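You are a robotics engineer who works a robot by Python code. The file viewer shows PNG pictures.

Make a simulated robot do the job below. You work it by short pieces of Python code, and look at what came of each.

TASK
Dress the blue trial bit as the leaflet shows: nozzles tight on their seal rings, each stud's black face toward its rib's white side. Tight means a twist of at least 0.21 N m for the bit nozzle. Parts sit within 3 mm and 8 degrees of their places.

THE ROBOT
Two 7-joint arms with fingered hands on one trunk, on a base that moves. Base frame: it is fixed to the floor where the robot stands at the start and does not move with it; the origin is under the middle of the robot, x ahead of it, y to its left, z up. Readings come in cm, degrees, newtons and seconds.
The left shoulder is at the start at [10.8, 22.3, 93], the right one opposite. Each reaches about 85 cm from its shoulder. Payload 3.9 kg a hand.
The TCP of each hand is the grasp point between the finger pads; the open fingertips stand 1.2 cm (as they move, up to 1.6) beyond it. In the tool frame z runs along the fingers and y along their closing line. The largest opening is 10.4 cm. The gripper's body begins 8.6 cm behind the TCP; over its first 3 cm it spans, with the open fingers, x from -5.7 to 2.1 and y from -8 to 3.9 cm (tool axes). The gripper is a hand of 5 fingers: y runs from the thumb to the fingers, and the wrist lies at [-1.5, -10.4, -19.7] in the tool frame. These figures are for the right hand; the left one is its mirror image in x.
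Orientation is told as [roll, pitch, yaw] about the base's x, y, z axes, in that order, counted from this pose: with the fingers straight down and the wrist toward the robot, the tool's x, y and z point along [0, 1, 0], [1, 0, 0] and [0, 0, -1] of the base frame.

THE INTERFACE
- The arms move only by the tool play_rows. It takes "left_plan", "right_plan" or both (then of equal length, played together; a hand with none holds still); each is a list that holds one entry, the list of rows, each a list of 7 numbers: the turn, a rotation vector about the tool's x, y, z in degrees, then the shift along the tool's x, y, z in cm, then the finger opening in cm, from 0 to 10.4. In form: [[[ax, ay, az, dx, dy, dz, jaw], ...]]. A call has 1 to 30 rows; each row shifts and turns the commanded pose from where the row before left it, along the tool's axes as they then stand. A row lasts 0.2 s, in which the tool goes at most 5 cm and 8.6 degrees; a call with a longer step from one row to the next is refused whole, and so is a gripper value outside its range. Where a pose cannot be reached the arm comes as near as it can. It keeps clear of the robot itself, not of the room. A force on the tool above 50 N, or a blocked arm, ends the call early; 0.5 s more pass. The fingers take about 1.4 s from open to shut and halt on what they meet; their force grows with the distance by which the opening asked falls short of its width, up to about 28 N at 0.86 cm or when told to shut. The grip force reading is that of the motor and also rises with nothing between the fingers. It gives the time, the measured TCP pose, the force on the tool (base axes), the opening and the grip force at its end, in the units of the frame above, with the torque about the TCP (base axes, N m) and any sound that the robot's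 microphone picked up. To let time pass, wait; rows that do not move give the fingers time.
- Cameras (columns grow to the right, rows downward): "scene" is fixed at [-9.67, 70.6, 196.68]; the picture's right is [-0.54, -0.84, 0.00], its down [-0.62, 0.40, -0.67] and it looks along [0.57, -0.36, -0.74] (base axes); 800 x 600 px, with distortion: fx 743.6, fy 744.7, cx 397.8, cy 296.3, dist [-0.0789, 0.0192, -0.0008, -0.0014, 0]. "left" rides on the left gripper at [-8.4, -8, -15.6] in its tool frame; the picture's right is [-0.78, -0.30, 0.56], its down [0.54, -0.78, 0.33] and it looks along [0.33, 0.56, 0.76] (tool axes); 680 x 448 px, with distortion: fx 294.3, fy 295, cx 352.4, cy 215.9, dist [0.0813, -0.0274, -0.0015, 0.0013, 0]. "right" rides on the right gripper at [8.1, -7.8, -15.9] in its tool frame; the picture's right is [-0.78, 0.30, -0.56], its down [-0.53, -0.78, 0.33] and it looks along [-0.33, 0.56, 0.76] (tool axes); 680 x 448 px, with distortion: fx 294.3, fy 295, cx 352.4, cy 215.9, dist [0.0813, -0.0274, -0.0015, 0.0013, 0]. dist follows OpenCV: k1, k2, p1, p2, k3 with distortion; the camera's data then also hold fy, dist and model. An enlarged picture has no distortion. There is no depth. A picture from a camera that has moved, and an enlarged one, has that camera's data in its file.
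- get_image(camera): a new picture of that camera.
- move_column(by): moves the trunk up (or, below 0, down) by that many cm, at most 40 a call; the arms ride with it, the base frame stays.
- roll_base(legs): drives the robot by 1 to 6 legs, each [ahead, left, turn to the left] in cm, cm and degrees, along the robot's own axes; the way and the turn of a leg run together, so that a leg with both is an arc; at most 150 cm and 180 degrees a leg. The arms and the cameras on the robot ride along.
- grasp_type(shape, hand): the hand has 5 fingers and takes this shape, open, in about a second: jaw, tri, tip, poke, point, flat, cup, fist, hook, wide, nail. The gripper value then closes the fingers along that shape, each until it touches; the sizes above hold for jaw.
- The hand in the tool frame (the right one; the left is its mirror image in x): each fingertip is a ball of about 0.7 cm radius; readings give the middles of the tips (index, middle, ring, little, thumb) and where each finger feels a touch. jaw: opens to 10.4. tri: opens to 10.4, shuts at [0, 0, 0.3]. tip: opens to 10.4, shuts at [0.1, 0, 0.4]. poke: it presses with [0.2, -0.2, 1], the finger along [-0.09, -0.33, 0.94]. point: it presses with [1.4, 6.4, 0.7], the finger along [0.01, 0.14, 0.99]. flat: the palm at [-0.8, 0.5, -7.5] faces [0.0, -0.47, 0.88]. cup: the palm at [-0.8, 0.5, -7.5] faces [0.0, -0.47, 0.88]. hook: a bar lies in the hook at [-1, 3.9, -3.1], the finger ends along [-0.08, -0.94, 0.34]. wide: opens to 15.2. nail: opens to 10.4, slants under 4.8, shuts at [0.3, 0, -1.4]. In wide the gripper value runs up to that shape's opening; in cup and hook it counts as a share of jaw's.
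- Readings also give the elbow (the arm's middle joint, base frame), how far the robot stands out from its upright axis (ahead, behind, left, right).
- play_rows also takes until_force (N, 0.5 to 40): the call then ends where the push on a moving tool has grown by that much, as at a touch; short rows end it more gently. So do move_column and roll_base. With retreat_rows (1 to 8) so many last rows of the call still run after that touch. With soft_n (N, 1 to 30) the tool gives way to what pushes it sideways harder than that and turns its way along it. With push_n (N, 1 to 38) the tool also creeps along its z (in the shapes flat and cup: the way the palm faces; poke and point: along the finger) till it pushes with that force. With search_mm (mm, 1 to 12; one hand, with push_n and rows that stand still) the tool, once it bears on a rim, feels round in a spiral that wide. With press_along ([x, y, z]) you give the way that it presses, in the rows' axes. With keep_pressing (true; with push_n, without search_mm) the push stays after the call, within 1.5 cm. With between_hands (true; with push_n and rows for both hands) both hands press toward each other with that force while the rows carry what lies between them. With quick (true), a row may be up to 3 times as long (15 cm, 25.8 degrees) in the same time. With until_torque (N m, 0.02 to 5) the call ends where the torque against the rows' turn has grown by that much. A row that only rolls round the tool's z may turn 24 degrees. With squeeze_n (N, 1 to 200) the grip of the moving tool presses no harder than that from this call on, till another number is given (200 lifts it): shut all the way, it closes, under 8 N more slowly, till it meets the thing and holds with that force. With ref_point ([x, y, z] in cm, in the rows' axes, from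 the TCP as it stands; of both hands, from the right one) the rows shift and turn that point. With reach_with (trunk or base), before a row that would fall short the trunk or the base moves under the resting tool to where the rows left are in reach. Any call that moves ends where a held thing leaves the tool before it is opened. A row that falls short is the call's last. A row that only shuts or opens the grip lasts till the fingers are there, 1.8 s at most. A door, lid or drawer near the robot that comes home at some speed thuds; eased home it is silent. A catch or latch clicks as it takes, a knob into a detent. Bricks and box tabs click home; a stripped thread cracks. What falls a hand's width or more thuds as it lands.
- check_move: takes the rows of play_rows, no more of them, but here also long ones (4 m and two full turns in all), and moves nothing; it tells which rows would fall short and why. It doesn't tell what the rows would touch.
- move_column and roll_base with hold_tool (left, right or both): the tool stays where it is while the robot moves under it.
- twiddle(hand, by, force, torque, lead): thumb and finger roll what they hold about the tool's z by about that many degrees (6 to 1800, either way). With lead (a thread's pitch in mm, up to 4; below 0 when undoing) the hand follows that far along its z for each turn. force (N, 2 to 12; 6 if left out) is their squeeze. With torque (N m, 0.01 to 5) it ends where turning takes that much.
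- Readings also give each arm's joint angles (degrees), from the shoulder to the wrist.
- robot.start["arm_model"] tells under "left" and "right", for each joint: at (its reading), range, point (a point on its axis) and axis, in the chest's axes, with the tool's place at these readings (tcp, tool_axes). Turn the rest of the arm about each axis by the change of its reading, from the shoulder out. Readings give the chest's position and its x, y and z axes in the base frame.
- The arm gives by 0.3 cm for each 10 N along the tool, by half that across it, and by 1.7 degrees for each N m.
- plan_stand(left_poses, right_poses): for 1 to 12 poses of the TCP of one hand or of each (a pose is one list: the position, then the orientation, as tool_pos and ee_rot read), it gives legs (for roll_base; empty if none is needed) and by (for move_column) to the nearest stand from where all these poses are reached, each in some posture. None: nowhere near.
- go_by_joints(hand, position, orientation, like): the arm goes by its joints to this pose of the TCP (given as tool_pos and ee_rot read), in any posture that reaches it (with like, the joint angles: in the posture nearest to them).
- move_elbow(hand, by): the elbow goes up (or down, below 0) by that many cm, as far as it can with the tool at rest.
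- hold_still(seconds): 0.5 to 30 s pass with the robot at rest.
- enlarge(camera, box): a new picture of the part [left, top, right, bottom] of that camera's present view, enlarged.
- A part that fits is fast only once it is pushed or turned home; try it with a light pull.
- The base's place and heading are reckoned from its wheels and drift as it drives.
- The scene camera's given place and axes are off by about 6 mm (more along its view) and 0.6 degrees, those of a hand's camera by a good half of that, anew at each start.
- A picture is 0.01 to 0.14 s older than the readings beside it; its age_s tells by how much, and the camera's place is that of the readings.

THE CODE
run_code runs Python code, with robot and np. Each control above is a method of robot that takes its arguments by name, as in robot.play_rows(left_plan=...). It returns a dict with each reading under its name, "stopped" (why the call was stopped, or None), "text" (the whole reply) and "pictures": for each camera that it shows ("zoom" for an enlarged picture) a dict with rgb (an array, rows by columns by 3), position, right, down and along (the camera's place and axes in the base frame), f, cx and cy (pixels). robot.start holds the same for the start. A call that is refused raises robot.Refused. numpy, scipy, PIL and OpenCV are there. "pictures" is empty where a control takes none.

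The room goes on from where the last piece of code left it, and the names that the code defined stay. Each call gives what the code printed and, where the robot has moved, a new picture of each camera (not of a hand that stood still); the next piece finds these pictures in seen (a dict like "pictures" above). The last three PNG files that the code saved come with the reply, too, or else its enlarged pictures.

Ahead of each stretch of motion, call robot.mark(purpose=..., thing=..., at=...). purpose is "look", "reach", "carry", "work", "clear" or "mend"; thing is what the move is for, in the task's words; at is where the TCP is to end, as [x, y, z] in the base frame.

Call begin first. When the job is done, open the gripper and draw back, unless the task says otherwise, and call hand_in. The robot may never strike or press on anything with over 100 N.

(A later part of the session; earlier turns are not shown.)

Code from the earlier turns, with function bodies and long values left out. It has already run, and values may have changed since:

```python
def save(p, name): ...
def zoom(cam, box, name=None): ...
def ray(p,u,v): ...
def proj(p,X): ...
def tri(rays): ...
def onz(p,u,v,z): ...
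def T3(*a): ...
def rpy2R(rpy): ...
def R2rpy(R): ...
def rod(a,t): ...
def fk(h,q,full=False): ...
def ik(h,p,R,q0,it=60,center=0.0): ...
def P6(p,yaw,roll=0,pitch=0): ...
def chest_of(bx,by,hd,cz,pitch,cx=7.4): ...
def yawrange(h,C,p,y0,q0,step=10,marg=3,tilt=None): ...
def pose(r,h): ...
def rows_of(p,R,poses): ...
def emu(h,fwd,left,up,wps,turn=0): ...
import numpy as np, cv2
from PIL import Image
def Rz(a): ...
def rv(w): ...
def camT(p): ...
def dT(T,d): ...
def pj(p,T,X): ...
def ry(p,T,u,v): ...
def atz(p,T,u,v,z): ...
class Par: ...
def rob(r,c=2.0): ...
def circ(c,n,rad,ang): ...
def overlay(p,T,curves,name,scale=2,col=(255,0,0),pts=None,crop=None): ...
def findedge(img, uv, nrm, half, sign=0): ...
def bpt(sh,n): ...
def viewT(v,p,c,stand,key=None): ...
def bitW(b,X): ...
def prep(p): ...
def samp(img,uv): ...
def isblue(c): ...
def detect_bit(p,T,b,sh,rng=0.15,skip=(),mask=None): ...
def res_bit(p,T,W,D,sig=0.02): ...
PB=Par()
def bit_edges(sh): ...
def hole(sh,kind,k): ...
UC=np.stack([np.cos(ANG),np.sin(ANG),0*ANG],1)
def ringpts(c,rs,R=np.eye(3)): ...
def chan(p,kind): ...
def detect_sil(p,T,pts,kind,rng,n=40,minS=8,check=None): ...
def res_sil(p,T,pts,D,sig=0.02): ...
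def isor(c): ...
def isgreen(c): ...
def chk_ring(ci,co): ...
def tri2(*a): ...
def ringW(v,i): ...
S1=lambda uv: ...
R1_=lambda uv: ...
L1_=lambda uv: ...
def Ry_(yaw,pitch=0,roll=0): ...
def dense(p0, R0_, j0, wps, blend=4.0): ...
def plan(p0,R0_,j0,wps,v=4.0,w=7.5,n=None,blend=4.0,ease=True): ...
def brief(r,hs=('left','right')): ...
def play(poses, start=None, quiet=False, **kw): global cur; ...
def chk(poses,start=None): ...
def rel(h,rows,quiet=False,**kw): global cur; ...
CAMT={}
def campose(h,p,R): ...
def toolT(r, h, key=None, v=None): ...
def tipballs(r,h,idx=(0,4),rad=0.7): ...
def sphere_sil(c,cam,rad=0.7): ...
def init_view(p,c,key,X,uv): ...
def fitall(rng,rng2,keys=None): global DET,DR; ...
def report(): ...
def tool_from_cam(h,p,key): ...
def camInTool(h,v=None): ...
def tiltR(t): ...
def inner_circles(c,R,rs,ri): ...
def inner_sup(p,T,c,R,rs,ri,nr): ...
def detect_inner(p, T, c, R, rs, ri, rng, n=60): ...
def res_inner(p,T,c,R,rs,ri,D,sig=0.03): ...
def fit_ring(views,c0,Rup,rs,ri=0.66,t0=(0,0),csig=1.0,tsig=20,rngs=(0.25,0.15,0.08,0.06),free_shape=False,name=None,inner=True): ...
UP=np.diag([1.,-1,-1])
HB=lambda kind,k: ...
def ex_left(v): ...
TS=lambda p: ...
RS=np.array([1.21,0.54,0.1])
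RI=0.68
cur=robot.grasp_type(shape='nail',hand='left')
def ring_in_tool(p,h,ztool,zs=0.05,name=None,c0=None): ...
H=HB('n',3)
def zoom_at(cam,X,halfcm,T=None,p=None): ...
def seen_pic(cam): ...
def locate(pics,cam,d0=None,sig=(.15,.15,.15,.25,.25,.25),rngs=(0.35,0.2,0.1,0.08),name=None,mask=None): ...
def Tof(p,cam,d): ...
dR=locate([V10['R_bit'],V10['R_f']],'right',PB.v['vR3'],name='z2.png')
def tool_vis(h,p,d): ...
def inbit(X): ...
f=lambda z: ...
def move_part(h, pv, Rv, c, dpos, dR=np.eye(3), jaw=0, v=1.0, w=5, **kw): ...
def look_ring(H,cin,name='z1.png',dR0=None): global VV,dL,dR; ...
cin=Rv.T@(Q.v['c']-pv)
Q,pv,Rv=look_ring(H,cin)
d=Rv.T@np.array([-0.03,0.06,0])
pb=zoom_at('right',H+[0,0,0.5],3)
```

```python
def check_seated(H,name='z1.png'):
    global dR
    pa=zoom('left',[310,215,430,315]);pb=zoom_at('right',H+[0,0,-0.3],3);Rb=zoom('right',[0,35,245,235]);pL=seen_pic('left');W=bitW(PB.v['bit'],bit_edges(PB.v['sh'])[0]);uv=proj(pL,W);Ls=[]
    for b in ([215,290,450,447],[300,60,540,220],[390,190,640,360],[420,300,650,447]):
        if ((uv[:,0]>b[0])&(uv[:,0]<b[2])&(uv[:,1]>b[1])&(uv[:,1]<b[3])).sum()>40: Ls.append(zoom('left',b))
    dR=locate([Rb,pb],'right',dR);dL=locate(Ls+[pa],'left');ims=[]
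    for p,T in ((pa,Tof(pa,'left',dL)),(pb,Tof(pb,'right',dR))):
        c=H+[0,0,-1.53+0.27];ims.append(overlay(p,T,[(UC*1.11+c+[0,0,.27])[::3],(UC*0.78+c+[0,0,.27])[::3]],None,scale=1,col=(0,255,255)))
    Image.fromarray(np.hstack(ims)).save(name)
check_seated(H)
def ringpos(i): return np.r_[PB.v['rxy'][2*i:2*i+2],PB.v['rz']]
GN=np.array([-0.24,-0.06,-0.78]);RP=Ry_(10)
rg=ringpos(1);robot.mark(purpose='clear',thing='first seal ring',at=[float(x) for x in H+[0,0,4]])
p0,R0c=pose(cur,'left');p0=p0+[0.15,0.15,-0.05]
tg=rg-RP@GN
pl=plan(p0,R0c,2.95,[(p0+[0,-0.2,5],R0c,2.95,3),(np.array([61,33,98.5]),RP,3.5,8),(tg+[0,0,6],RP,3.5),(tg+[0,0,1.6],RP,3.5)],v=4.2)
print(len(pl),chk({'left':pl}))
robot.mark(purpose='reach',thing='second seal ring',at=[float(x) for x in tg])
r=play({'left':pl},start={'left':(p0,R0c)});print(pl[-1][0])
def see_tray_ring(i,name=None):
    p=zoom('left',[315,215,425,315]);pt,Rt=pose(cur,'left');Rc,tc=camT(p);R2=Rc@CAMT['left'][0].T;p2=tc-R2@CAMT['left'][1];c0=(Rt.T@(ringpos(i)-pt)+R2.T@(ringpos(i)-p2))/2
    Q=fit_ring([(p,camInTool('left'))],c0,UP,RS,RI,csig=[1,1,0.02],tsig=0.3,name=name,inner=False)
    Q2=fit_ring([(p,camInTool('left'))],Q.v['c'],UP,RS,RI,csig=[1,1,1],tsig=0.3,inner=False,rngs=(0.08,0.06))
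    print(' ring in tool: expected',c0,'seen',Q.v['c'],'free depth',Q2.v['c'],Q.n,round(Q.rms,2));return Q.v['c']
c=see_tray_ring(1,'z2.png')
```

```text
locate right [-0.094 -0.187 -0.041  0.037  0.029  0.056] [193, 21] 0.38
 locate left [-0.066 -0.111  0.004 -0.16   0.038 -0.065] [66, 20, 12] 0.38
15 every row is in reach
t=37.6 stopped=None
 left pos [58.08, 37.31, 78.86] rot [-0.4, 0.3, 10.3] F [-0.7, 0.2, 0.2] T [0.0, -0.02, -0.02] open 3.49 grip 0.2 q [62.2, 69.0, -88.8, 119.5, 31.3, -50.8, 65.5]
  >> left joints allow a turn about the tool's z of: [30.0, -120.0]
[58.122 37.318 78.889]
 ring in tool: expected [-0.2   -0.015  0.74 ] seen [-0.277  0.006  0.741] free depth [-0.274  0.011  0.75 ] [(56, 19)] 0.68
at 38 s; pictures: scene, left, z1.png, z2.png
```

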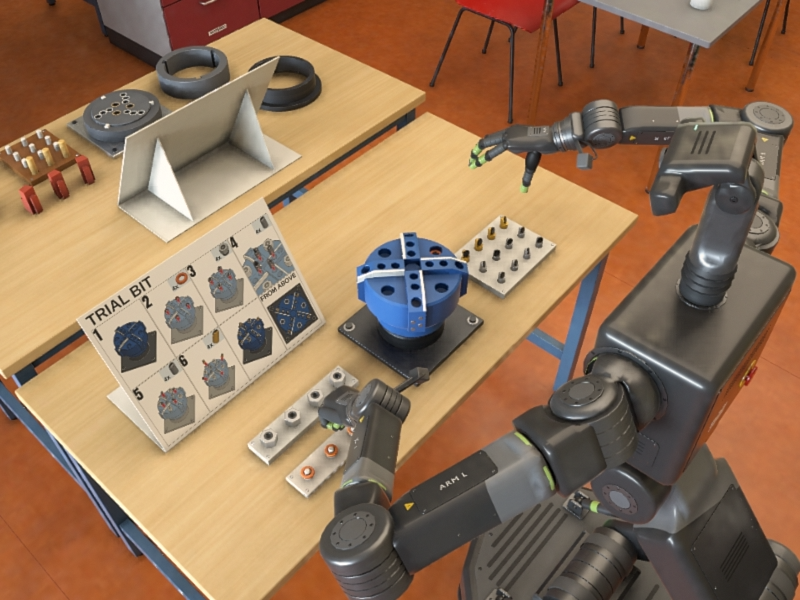

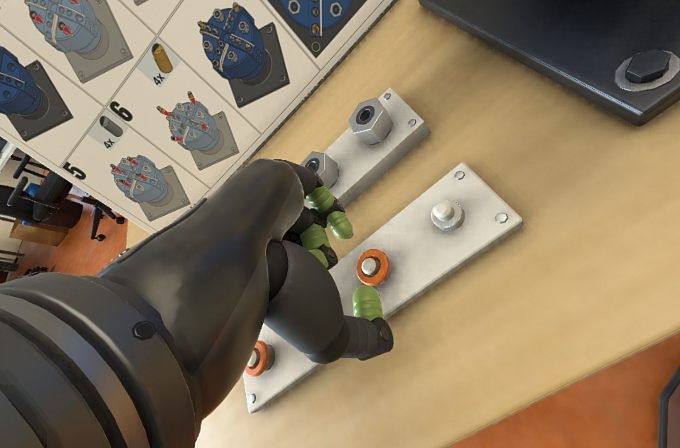

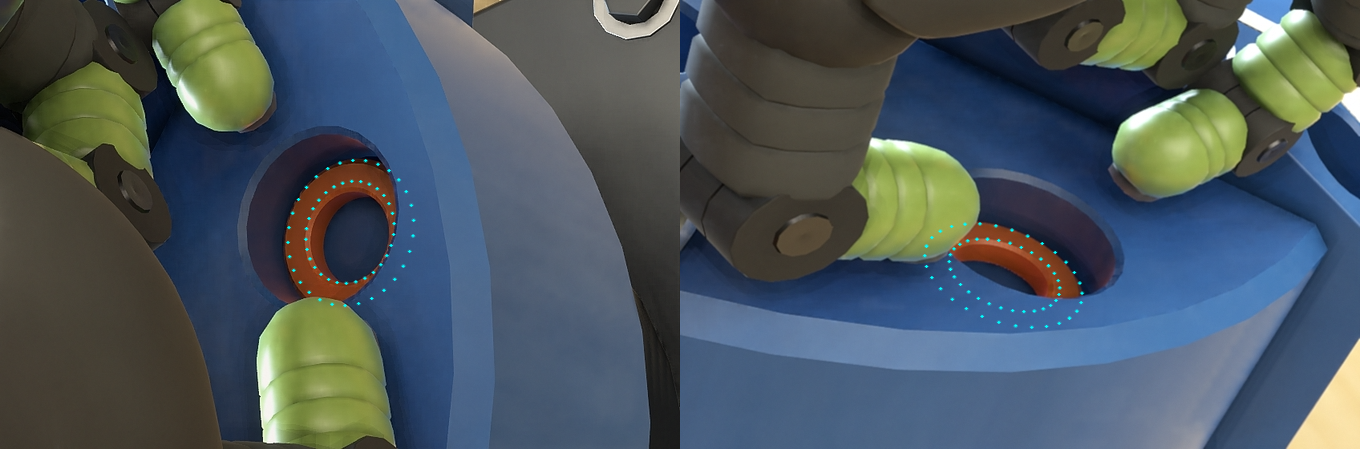

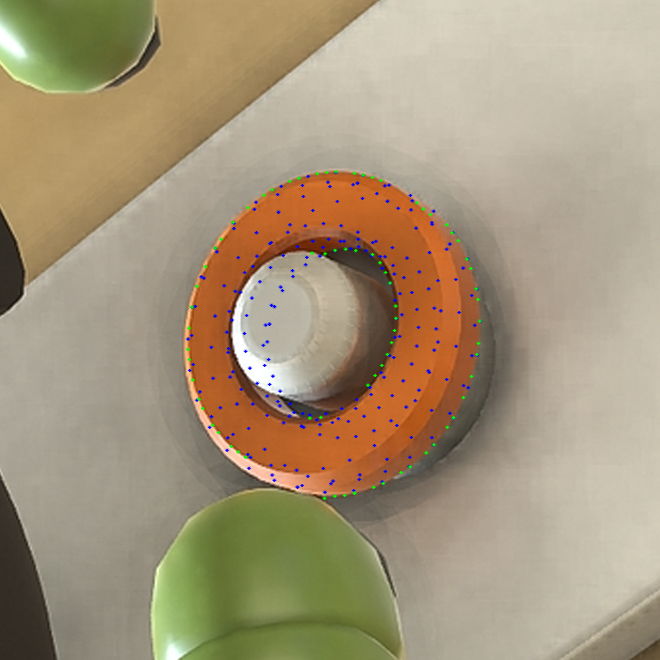

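```python
GN=np.array([-0.24,-0.03,-0.88])
def descend(h,d,jaw,**kw):
    fr=(0.35,0.4,0.25);lat=(0.7,0.3,0)
    return rel(h,[[0,0,0,d[0]*a,d[1]*a,d[2]*b,jaw] for a,b in zip(lat,fr)],**kw)
descend('left',c-GN,3.5);c=see_tray_ring(1,'z2.png')
```

```text
t=38.5 stopped=None
 left pos [58.14, 37.24, 77.25] rot [-0.4, 0.4, 10.2] F [0.2, 0.2, 0.5] T [0.01, -0.01, 0.02] open 3.49 grip 0.1 q [62.3, 67.8, -91.5, 117.7, 28.6, -49.2, 67.7]
  >> left joints allow a turn about the tool's z of: [30.0, -120.0]
 ring in tool: expected [-0.169 -0.09  -0.861] seen [-0.189 -0.057 -0.86 ] free depth [-0.174 -0.035 -0.823] [(55, 23)] 0.67
at 39 s; pictures: scene, left, z2.png
```

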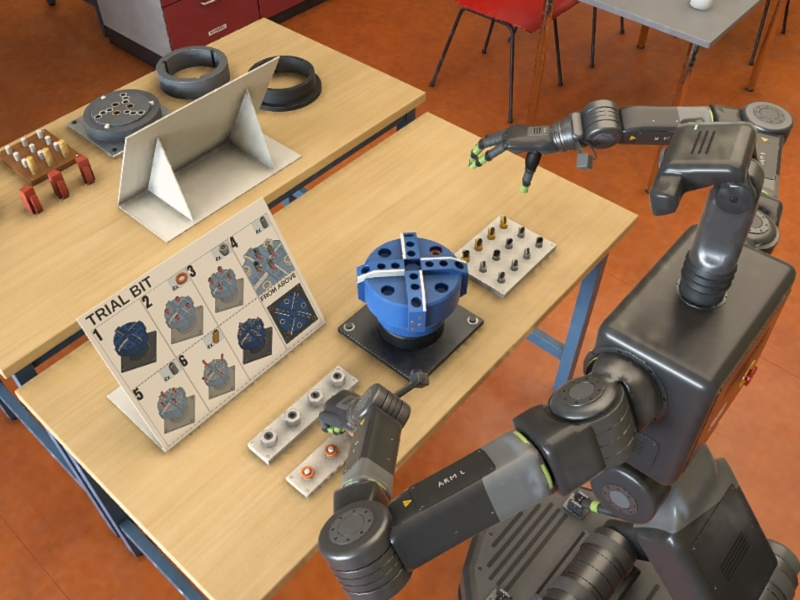

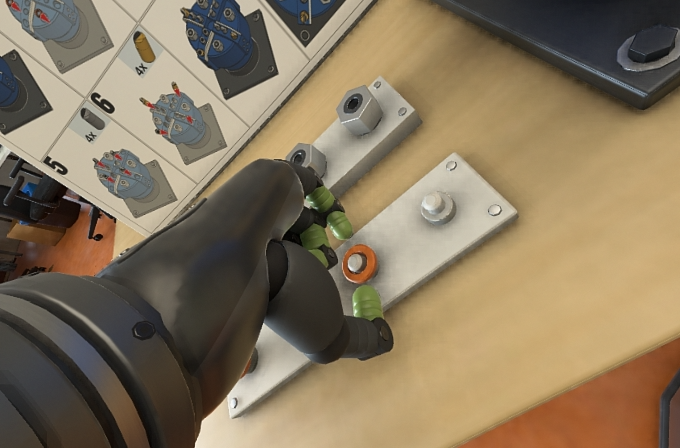

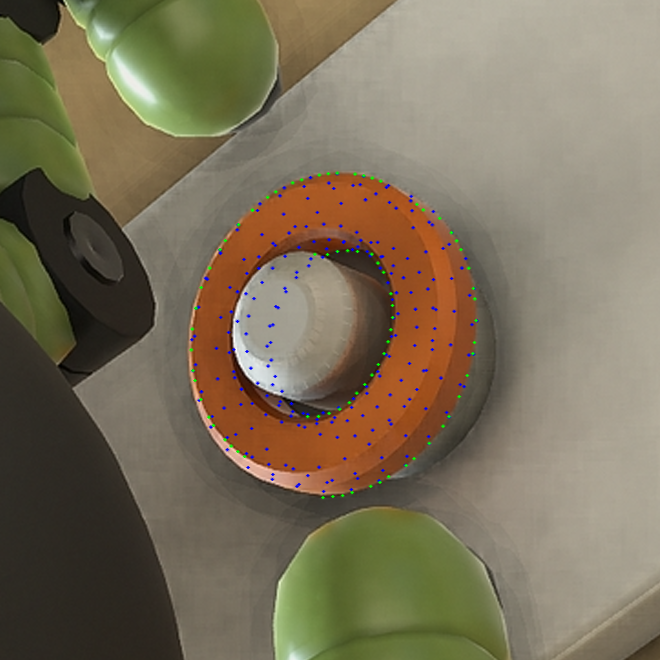

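```python
def held_ring(name='z1.png',c0=(-0.24,-0.05,-0.88)):
    p=zoom('left',[315,215,425,315]);Q=fit_ring([(p,camInTool('left'))],c0,UP,RS,RI,csig=[1,1,.03],name=name);print(' held',Q.v['c'],Q.v['t'],Q.n,round(Q.rms,2));return Q
r=rel('left',[[0,0,0,0,0,0.07,3.0],[0,0,0,0,0,0,0]],squeeze_n=5);print(r['left_fingertips'])
Q=held_ring('z1.png')
```

```text
t=40.3 stopped=None
 left pos [58.17, 37.21, 77.26] rot [-0.4, 0.3, 10.2] F [-0.1, 0.5, 1.1] T [-0.01, -0.03, 0.0] open 1.7 grip 5.2 q [62.3, 67.7, -91.5, 117.6, 28.5, -49.1, 67.8]
  >> left_touch: [[-0.14, 0.99, -0.93], -, -, -, [-0.15, -1.35, -0.89]]
  >> left joints allow a turn about the tool's z of: [30.0, -120.0]
[[-0.26, 1.46, -1.25], [0.86, -0.4, -5.19], [2.45, -0.71, -6.06], [3.6, -0.79, -6.52], [-0.19, -1.77, -1.45]]
 held [-0.2   -0.121 -0.859] [0.549 0.523] [(40, 18)] 0.55
at 40 s; pictures: scene, left, z1.png
```

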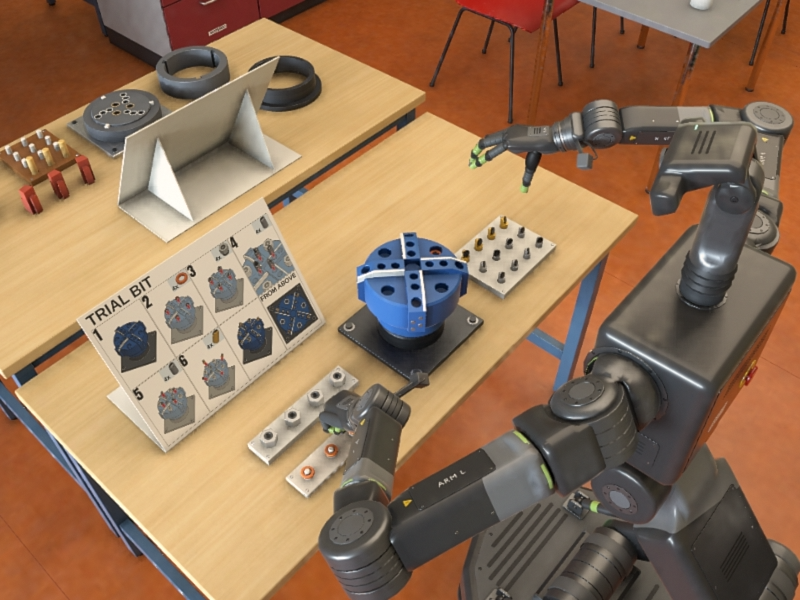

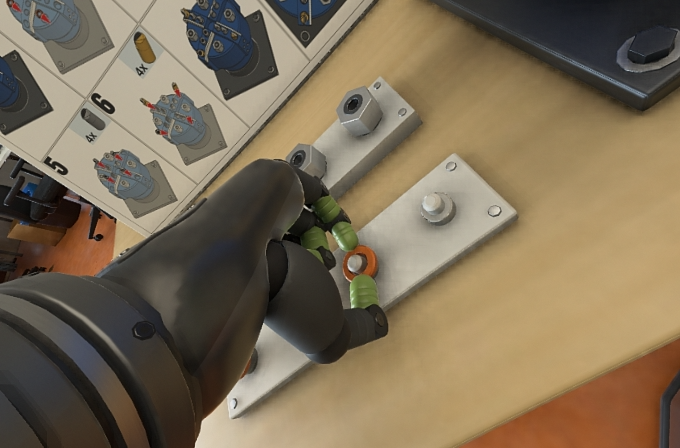

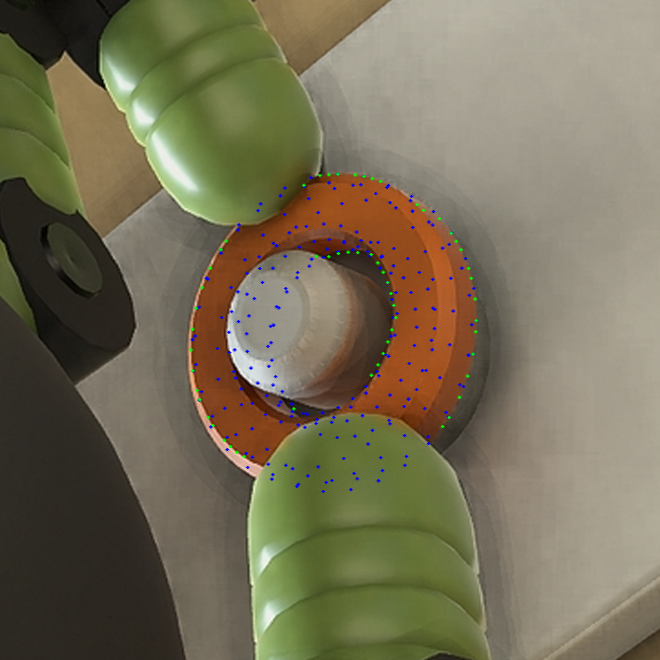

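```python
def lift_and_carry(k,yaw,thing,via=None):
    H=HB('n',k);robot.mark(purpose='carry',thing=thing,at=[float(x) for x in H+[0,0,-0.3]])
    r=rel('left',[[0,0,0,0,0,-d,0] for d in (0.4,0.8,0.8)])
    if r['stopped'] or r['left_opening']<1.5: print('LOST');return None
    Q=held_ring(None);cin=Q.v['c']
    if np.abs(Q.v['t']).max()>18 or Q.n[0][0]<20: print('odd hold');return None
    p0,R0c=pose(cur,'left');RN=Ry_(yaw);tg=H+[0,0,1.6]-RN@cin
    mid=np.array([p0[0]+1.5,p0[1]-4,98.5]);Rm=Ry_(10+0.35*(yaw-10))
    pl=plan(p0,R0c,0,[(mid,Rm,0,9),(tg+[0,0,4],RN,0,3),(tg,RN,0)],v=3.8)
    c_=chk({'left':pl});print(len(pl),c_)
    if not c_.startswith('every'): return None
    r=play({'left':pl});return H,cin
out=lift_and_carry(2,17,'second seal ring')
if out: H,cin=out;Q,pv,Rv=look_ring(H,cin);save(VV['R_bit'],'z2.png')
```

```text
t=41.4 stopped=None
 left pos [58.2, 37.17, 79.1] rot [-0.4, 0.3, 10.2] F [0.5, -0.1, 0.3] T [-0.01, 0.03, -0.01] open 1.69 grip 4.9 q [64.1, 69.0, -90.4, 119.9, 31.7, -51.1, 65.9]
  >> left_touch: [[0.08, 1.08, -0.78], -, -, -, [-0.15, -1.28, -0.89]]
  >> left joints allow a turn about the tool's z of: [30.0, -120.0]
 held [-0.253 -0.132 -0.857] [ 2.547 -6.545] [(39, 30)] 0.59
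13 every row is in reach
t=45.1 stopped=None
 left pos [67.54, 12.17, 94.32] rot [-0.1, 0.1, 16.8] F [-0.7, 0.2, 0.4] T [0.03, 0.0, -0.01] open 1.66 grip 4.8 q [86.2, 21.7, -85.8, 114.9, 47.8, -95.2, 90.2]
  >> left_touch: [[0.11, 1.11, -0.79], -, -, -, [-0.07, -1.16, -0.81]]
  >> left joints allow a turn about the tool's z of: [240.0, -120.0]
 locate right [-0.129 -0.152  0.046 -0.017  0.008 -0.046] [314, 68] 0.38
 locate left [-0.103 -0.015 -0.076 -0.067  0.104 -0.064] [0, 240, 32, 15] 0.21
 fit [(37, 27), (18, 12)] 0.71 ring-hole [-0.161  0.173  1.573] tilt [8.109 6.625] tool [67.533 12.288 94.308] [-0.072 -0.054 16.744] ring in tool [-0.257 -0.079 -0.835] [-0.169  0.07  -0.983]
at 45 s; pictures: scene, left, z1.png, z2.png
```

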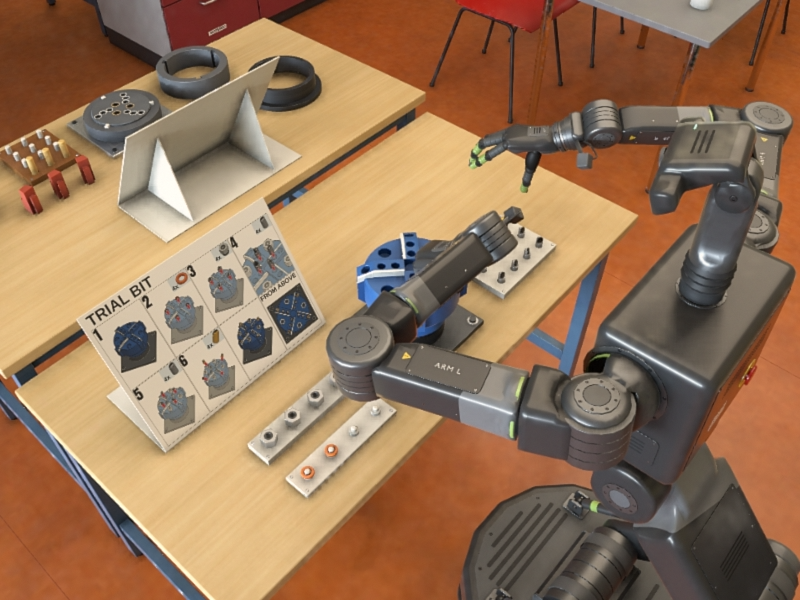

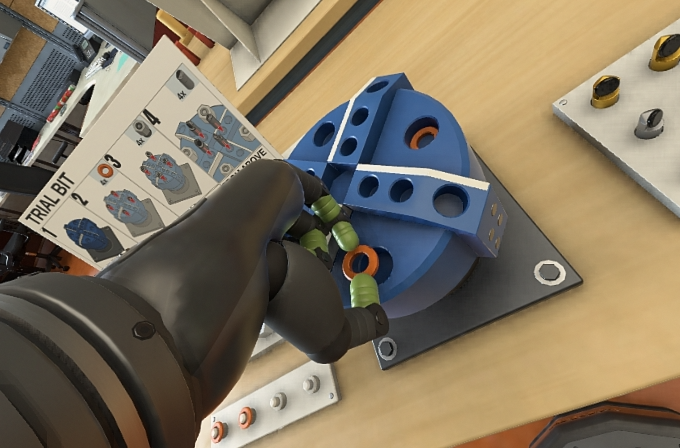

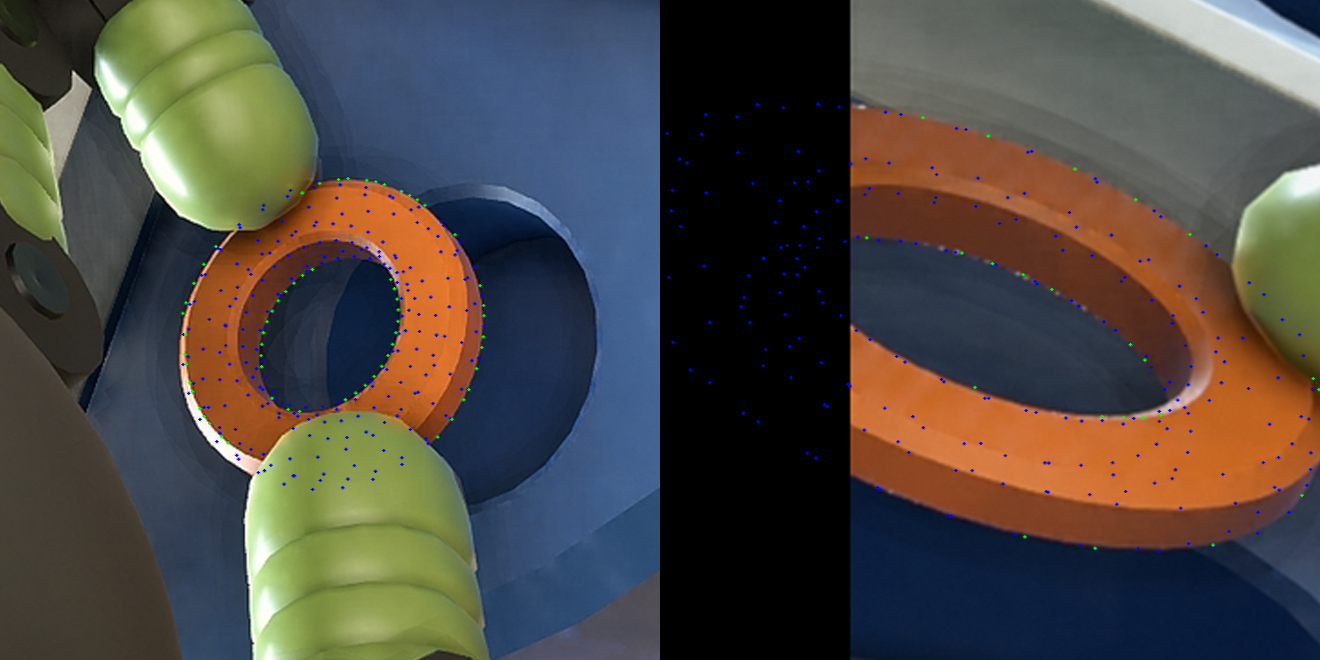

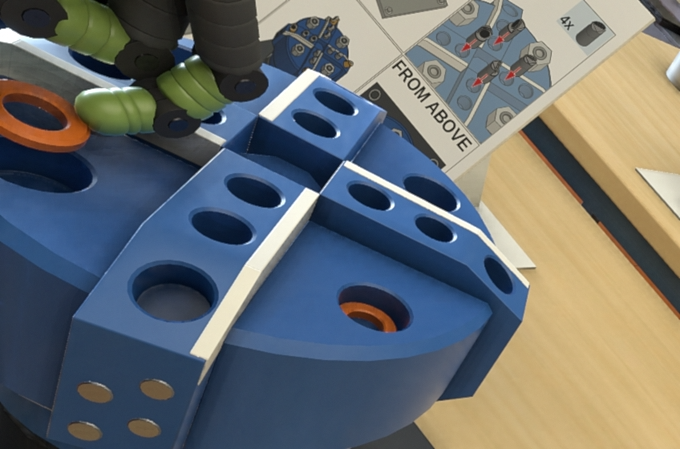

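```python
def lower_ring(H,Q,pv,Rv,hz=0.45,off=(0,0)):
    d=Rv.T@(H+[off[0],off[1],hz]-Q.v['c']);descend('left',d,0)
    return look_ring(H,Rv.T@(Q.v['c']-pv))
Q,pv,Rv=lower_ring(H,Q,pv,Rv)
```

```text
t=45.9 stopped=None
 left pos [67.63, 11.92, 93.27] rot [-0.1, 0.1, 16.8] F [0.2, -0.3, 0.1] T [-0.01, 0.01, 0.02] open 1.66 grip 5.2 q [85.1, 20.9, -86.7, 114.1, 46.3, -94.5, 90.5]
  >> left_touch: [[0.1, 1.16, -0.86], -, -, -, [-0.14, -1.22, -0.9]]
  >> left joints allow a turn about the tool's z of: [240.0, -120.0]
 locate right [-0.127 -0.155  0.05  -0.027  0.003 -0.042] [295, 54] 0.39
 locate left [-0.027  0.024 -0.128 -0.017  0.016  0.008] [0, 234, 2] 0.2
 fit [(33, 27), (19, 10)] 0.66 ring-hole [ 0.064 -0.198  0.459] tilt [7.677 7.581] tool [67.766 11.917 93.189] [-0.092 -0.058 16.734] ring in tool [-0.256 -0.086 -0.84 ] [-0.167  0.089 -0.982]
at 46 s; pictures: scene, left, z1.png
```

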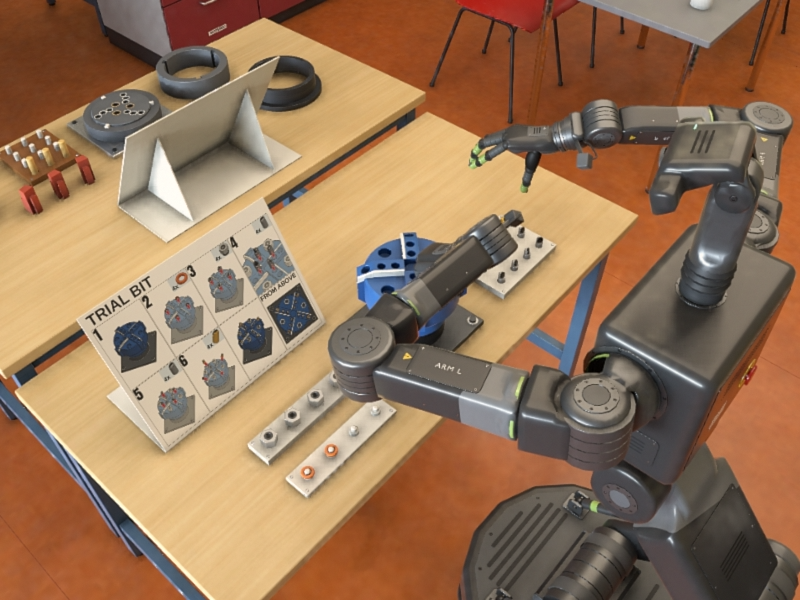

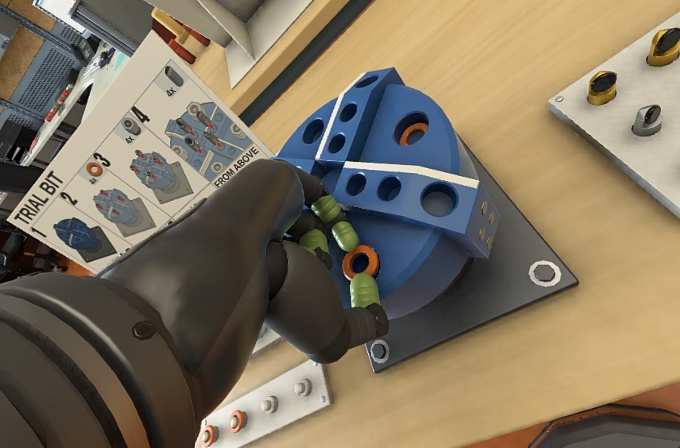

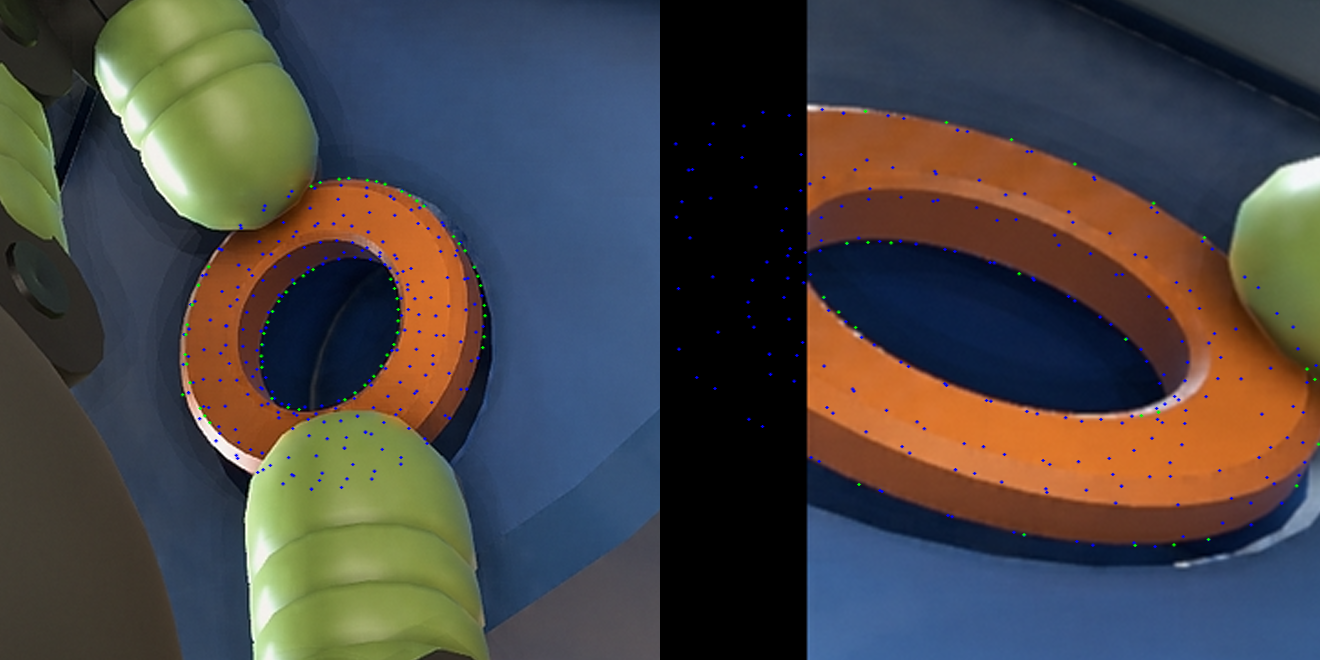

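```python
def nudge(h,Rv,dw,jaw=0,**kw):
    d=Rv.T@np.array(dw,float);return rel(h,[[0,0,0,d[0],d[1],d[2],jaw]],**kw)
nudge('left',Rv,[-0.05,0.17,0]);Q,pv,Rv=look_ring(H,Rv.T@(Q.v['c']-pv))
```

```text
t=46.5 stopped=None
 left pos [67.58, 12.15, 93.13] rot [-0.1, 0.0, 16.8] F [-0.8, 0.2, 0.5] T [-0.03, 0.01, -0.01] open 1.66 grip 5.0 q [85.0, 21.4, -86.7, 114.4, 46.2, -94.4, 90.4]
  >> left_touch: [[0.11, 1.11, -0.75], -, -, -, [-0.08, -1.21, -0.91]]
  >> left joints allow a turn about the tool's z of: [240.0, -120.0]
 locate right [-0.126 -0.159  0.039 -0.03   0.008 -0.055] [299, 58] 0.38
 locate left [ 0.028  0.087  0.085 -0.048  0.019  0.062] [0, 239, 8] 0.21
 fit [(29, 28), (21, 7)] 0.75 ring-hole [-0.011  0.036  0.44 ] tilt [8.047 7.483] tool [67.68  12.148 93.183] [-0.111 -0.059 16.731] ring in tool [-0.255 -0.075 -0.827] [-0.173  0.085 -0.981]
at 47 s; pictures: scene, z1.png
```

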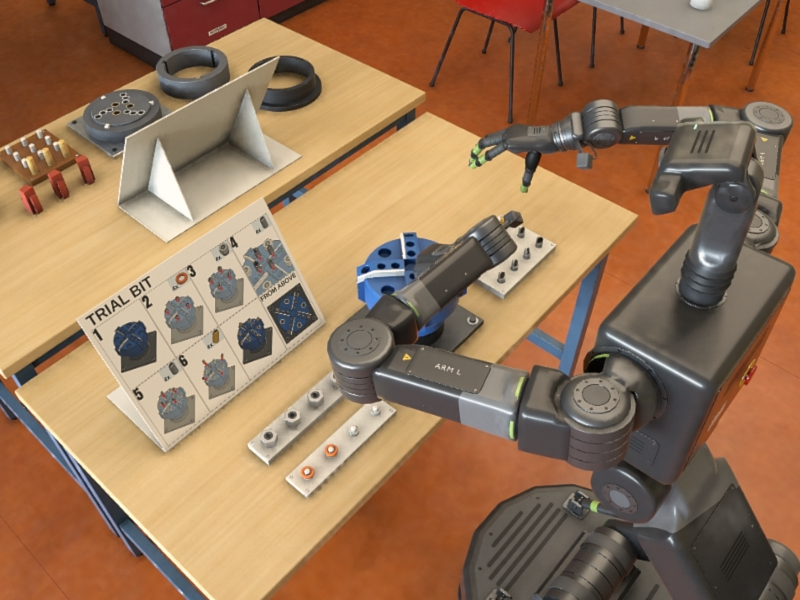

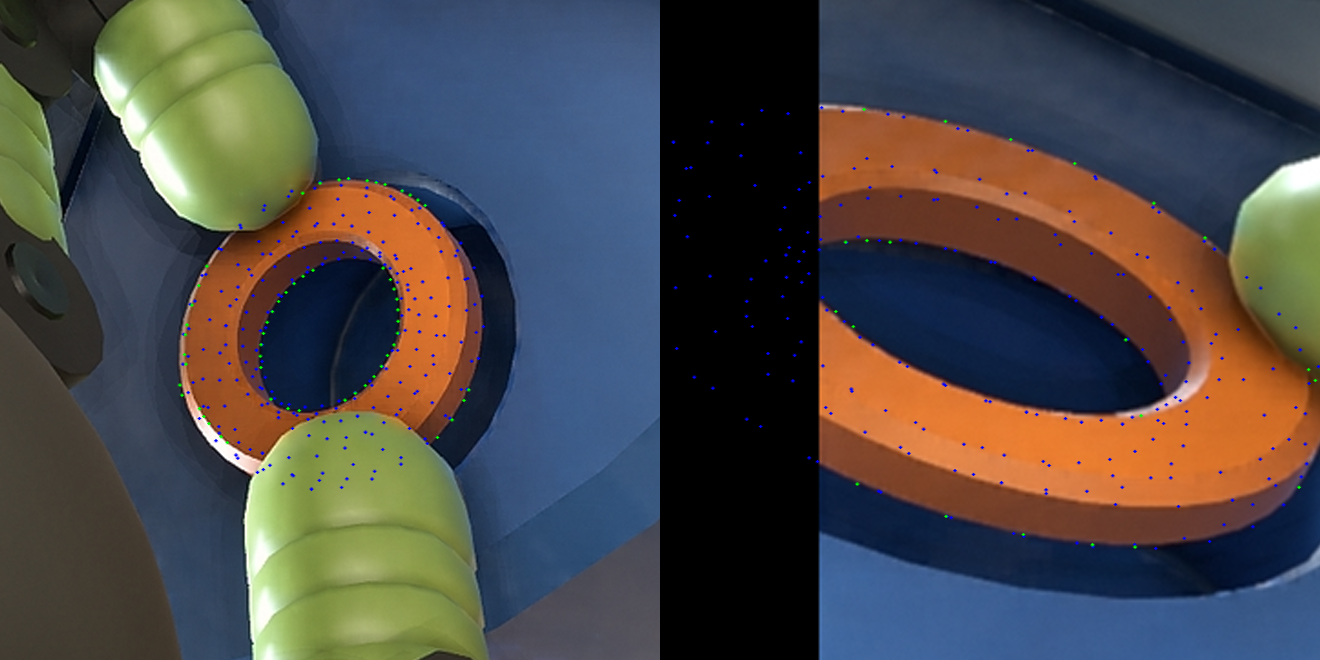

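```python
def release_ring(): return rel('left',[[0,0,0,0,0,0,j] for j in (1.9,2.25,2.65)])
release_ring();check_seated(H)
```

```text
t=48.0 stopped=None
 left pos [67.58, 12.12, 93.13] rot [-0.1, 0.0, 16.8] F [0.0, 0.1, -0.6] T [0.03, 0.0, 0.02] open 2.63 grip 0.0 q [85.0, 21.4, -86.7, 114.4, 46.2, -94.4, 90.4]
  >> left_mean force: [0.35, 0.23, 0.0]
  >> right_mean force: [0.21, 0.03, 0.22]
  >> left joints allow a turn about the tool's z of: [240.0, -120.0]
 locate right [-0.128 -0.149  0.047 -0.025  0.007 -0.029] [296, 60] 0.38
 locate left [ 0.033  0.09   0.077 -0.051  0.022  0.065] [0, 235, 15] 0.21
at 48 s; pictures: scene, left, z1.png
```

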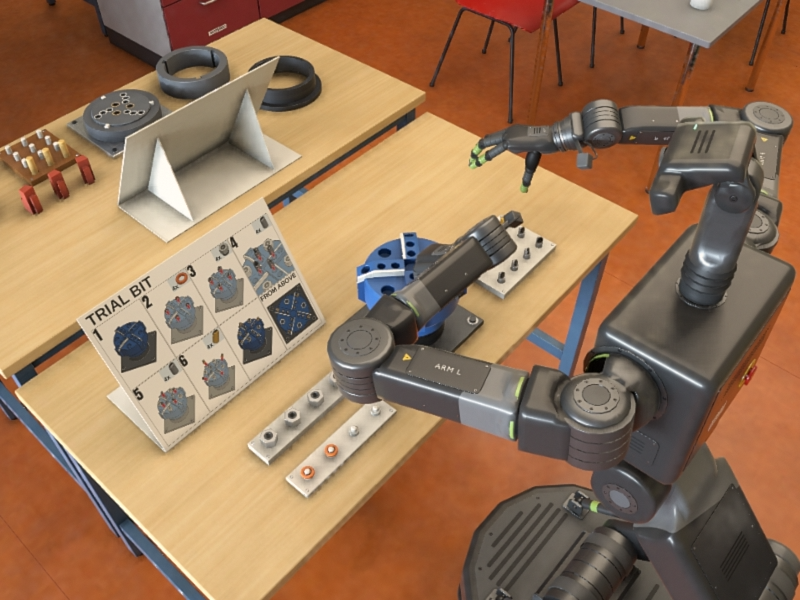

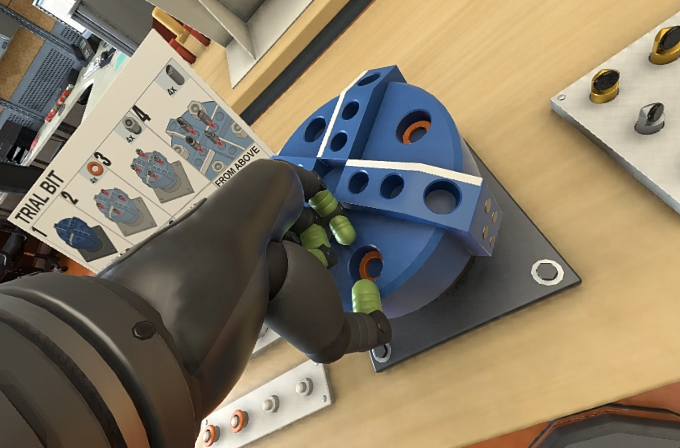

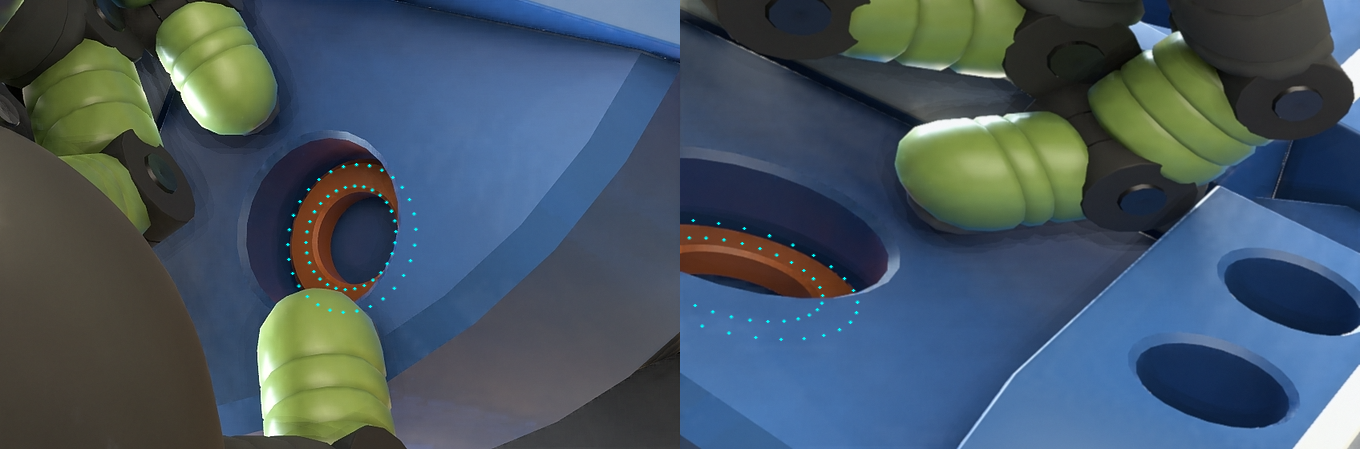

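```python
def goto_ring(i,prev,thing,pv,Rv):
    rg=ringpos(i);robot.mark(purpose='clear',thing=prev,at=[float(x) for x in pv+[0,0,5]]);tg=rg-RP@GN
    y0=R2rpy(Rv)[2];mid=np.array([tg[0]+3,tg[1]-6,98.5])
    pl=plan(pv,Rv,2.65,[(pv+[0,0,5.2],Rv,2.65,3),(mid,Ry_(10+0.3*(y0-10)),3.5,8),(tg+[0,0,6],RP,3.5),(tg+[0,0,1.6],RP,3.5)],v=4.2)
    c_=chk({'left':pl},start={'left':(pv,Rv)});print(len(pl),c_)
    if not c_.startswith('every'): return None
    k=3;play({'left':pl[:k]},start={'left':(pv,Rv)},quiet=True) if False else None
    robot.mark(purpose='reach',thing=thing,at=[float(x) for x in tg])
    play({'left':pl},start={'left':(pv,Rv)});c=see_tray_ring(i)
    descend('left',c-GN,3.5);return see_tray_ring(i,'z2.png')
c=goto_ring(2,'second seal ring','third seal ring',pv,Rv)
```

```text
14 every row is in reach
t=51.8 stopped=None
 left pos [55.88, 43.06, 79.02] rot [0.0, 0.1, 10.5] F [-0.2, 0.2, 0.2] T [-0.03, -0.03, -0.02] open 3.42 grip 0.1 q [61.6, 76.8, -88.8, 116.2, 36.3, -41.8, 57.7]
  >> left joints allow a turn about the tool's z of: [20.0, -130.0]
 ring in tool: expected [-0.302  0.432  0.984] seen [-0.324  0.334  0.989] free depth [-0.299  0.37   1.06 ] [(55, 21)] 0.62
t=52.8 stopped=None
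 left pos [56.52, 43.14, 77.14] rot [0.0, 0.2, 10.5] F [0.0, -0.1, 0.1] T [0.0, -0.01, -0.01] open 3.42 grip 0.0 q [59.7, 74.4, -89.1, 113.1, 33.9, -40.2, 59.2]
  >> left joints allow a turn about the tool's z of: [20.0, -130.0]
 ring in tool: expected [-0.217 -0.249 -0.92 ] seen [-0.288 -0.275 -0.909] free depth [-0.226 -0.194 -0.765] [(52, 23)] 0.6
at 53 s; pictures: scene, left, z2.png
```

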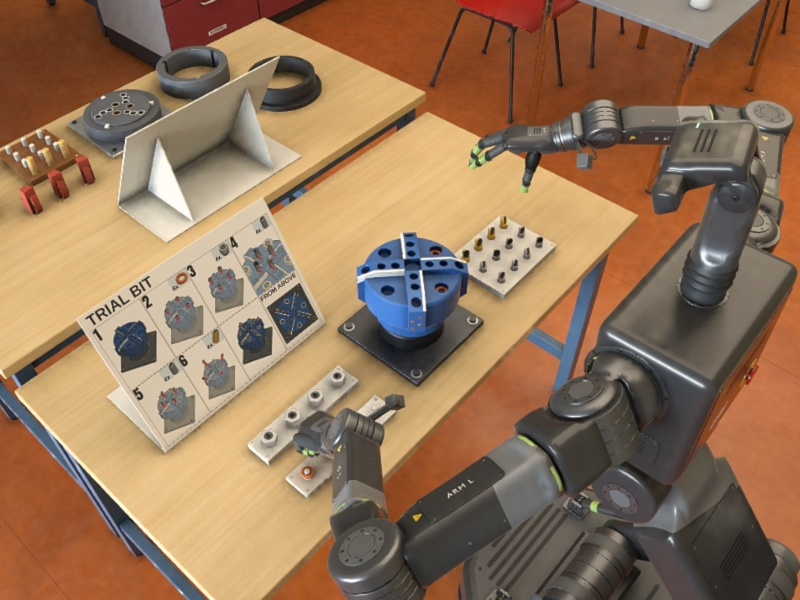

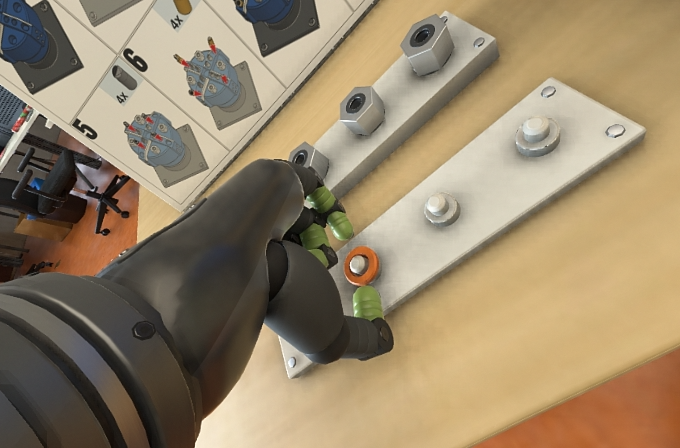

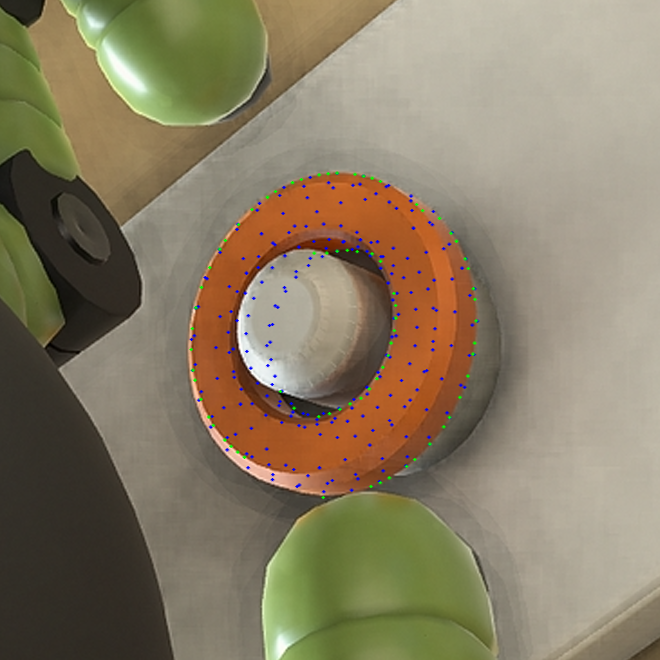

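```python
r=rel('left',[[0,0,0,-0.02,-0.16,0.04,3.0]]);c=see_tray_ring(2)
if abs(c[1]+0.05)<0.15 and abs(c[0]+0.24)<0.13 and -1.02<c[2]<-0.78:
    r=rel('left',[[0,0,0,0,0,0,0]],squeeze_n=5);print(r['left_fingertips']);Q=held_ring('z1.png')
```

```text
t=53.4 stopped=None
 left pos [56.35, 43.06, 77.06] rot [0.0, 0.1, 10.6] F [-0.6, 0.6, 0.0] T [0.02, 0.02, 0.01] open 3.08 grip 0.1 q [59.4, 74.5, -89.0, 113.4, 33.3, -40.2, 59.7]
  >> left joints allow a turn about the tool's z of: [20.0, -130.0]
 ring in tool: expected [-0.121 -0.099 -1.008] seen [-0.198 -0.081 -0.989] free depth [-0.108  0.03  -0.792] [(50, 24)] 0.53
t=54.8 stopped=None
 left pos [56.4, 43.01, 77.27] rot [0.1, 0.1, 10.6] F [-1.4, -0.1, 2.4] T [0.02, 0.04, -0.01] open 1.82 grip 4.7 q [59.5, 74.5, -89.0, 113.4, 33.4, -40.2, 59.5]
  >> left_mean force: [-0.17, 0.13, 1.0]
  >> left_touch: [[-0.2, 1.09, -1.0], -, -, -, [-0.04, -1.21, -0.88]]
  >> right_mean force: [-0.25, -0.19, -0.09]
  >> left joints allow a turn about the tool's z of: [20.0, -130.0]
[[-0.31, 1.56, -1.24], [0.92, -0.38, -5.3], [2.58, -0.74, -5.97], [3.59, -0.8, -6.55], [-0.28, -1.75, -1.49]]
 held [-0.223 -0.015 -0.856] [-1.505  1.012] [(40, 19)] 0.58
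at 55 s; pictures: scene, left, z1.png
```

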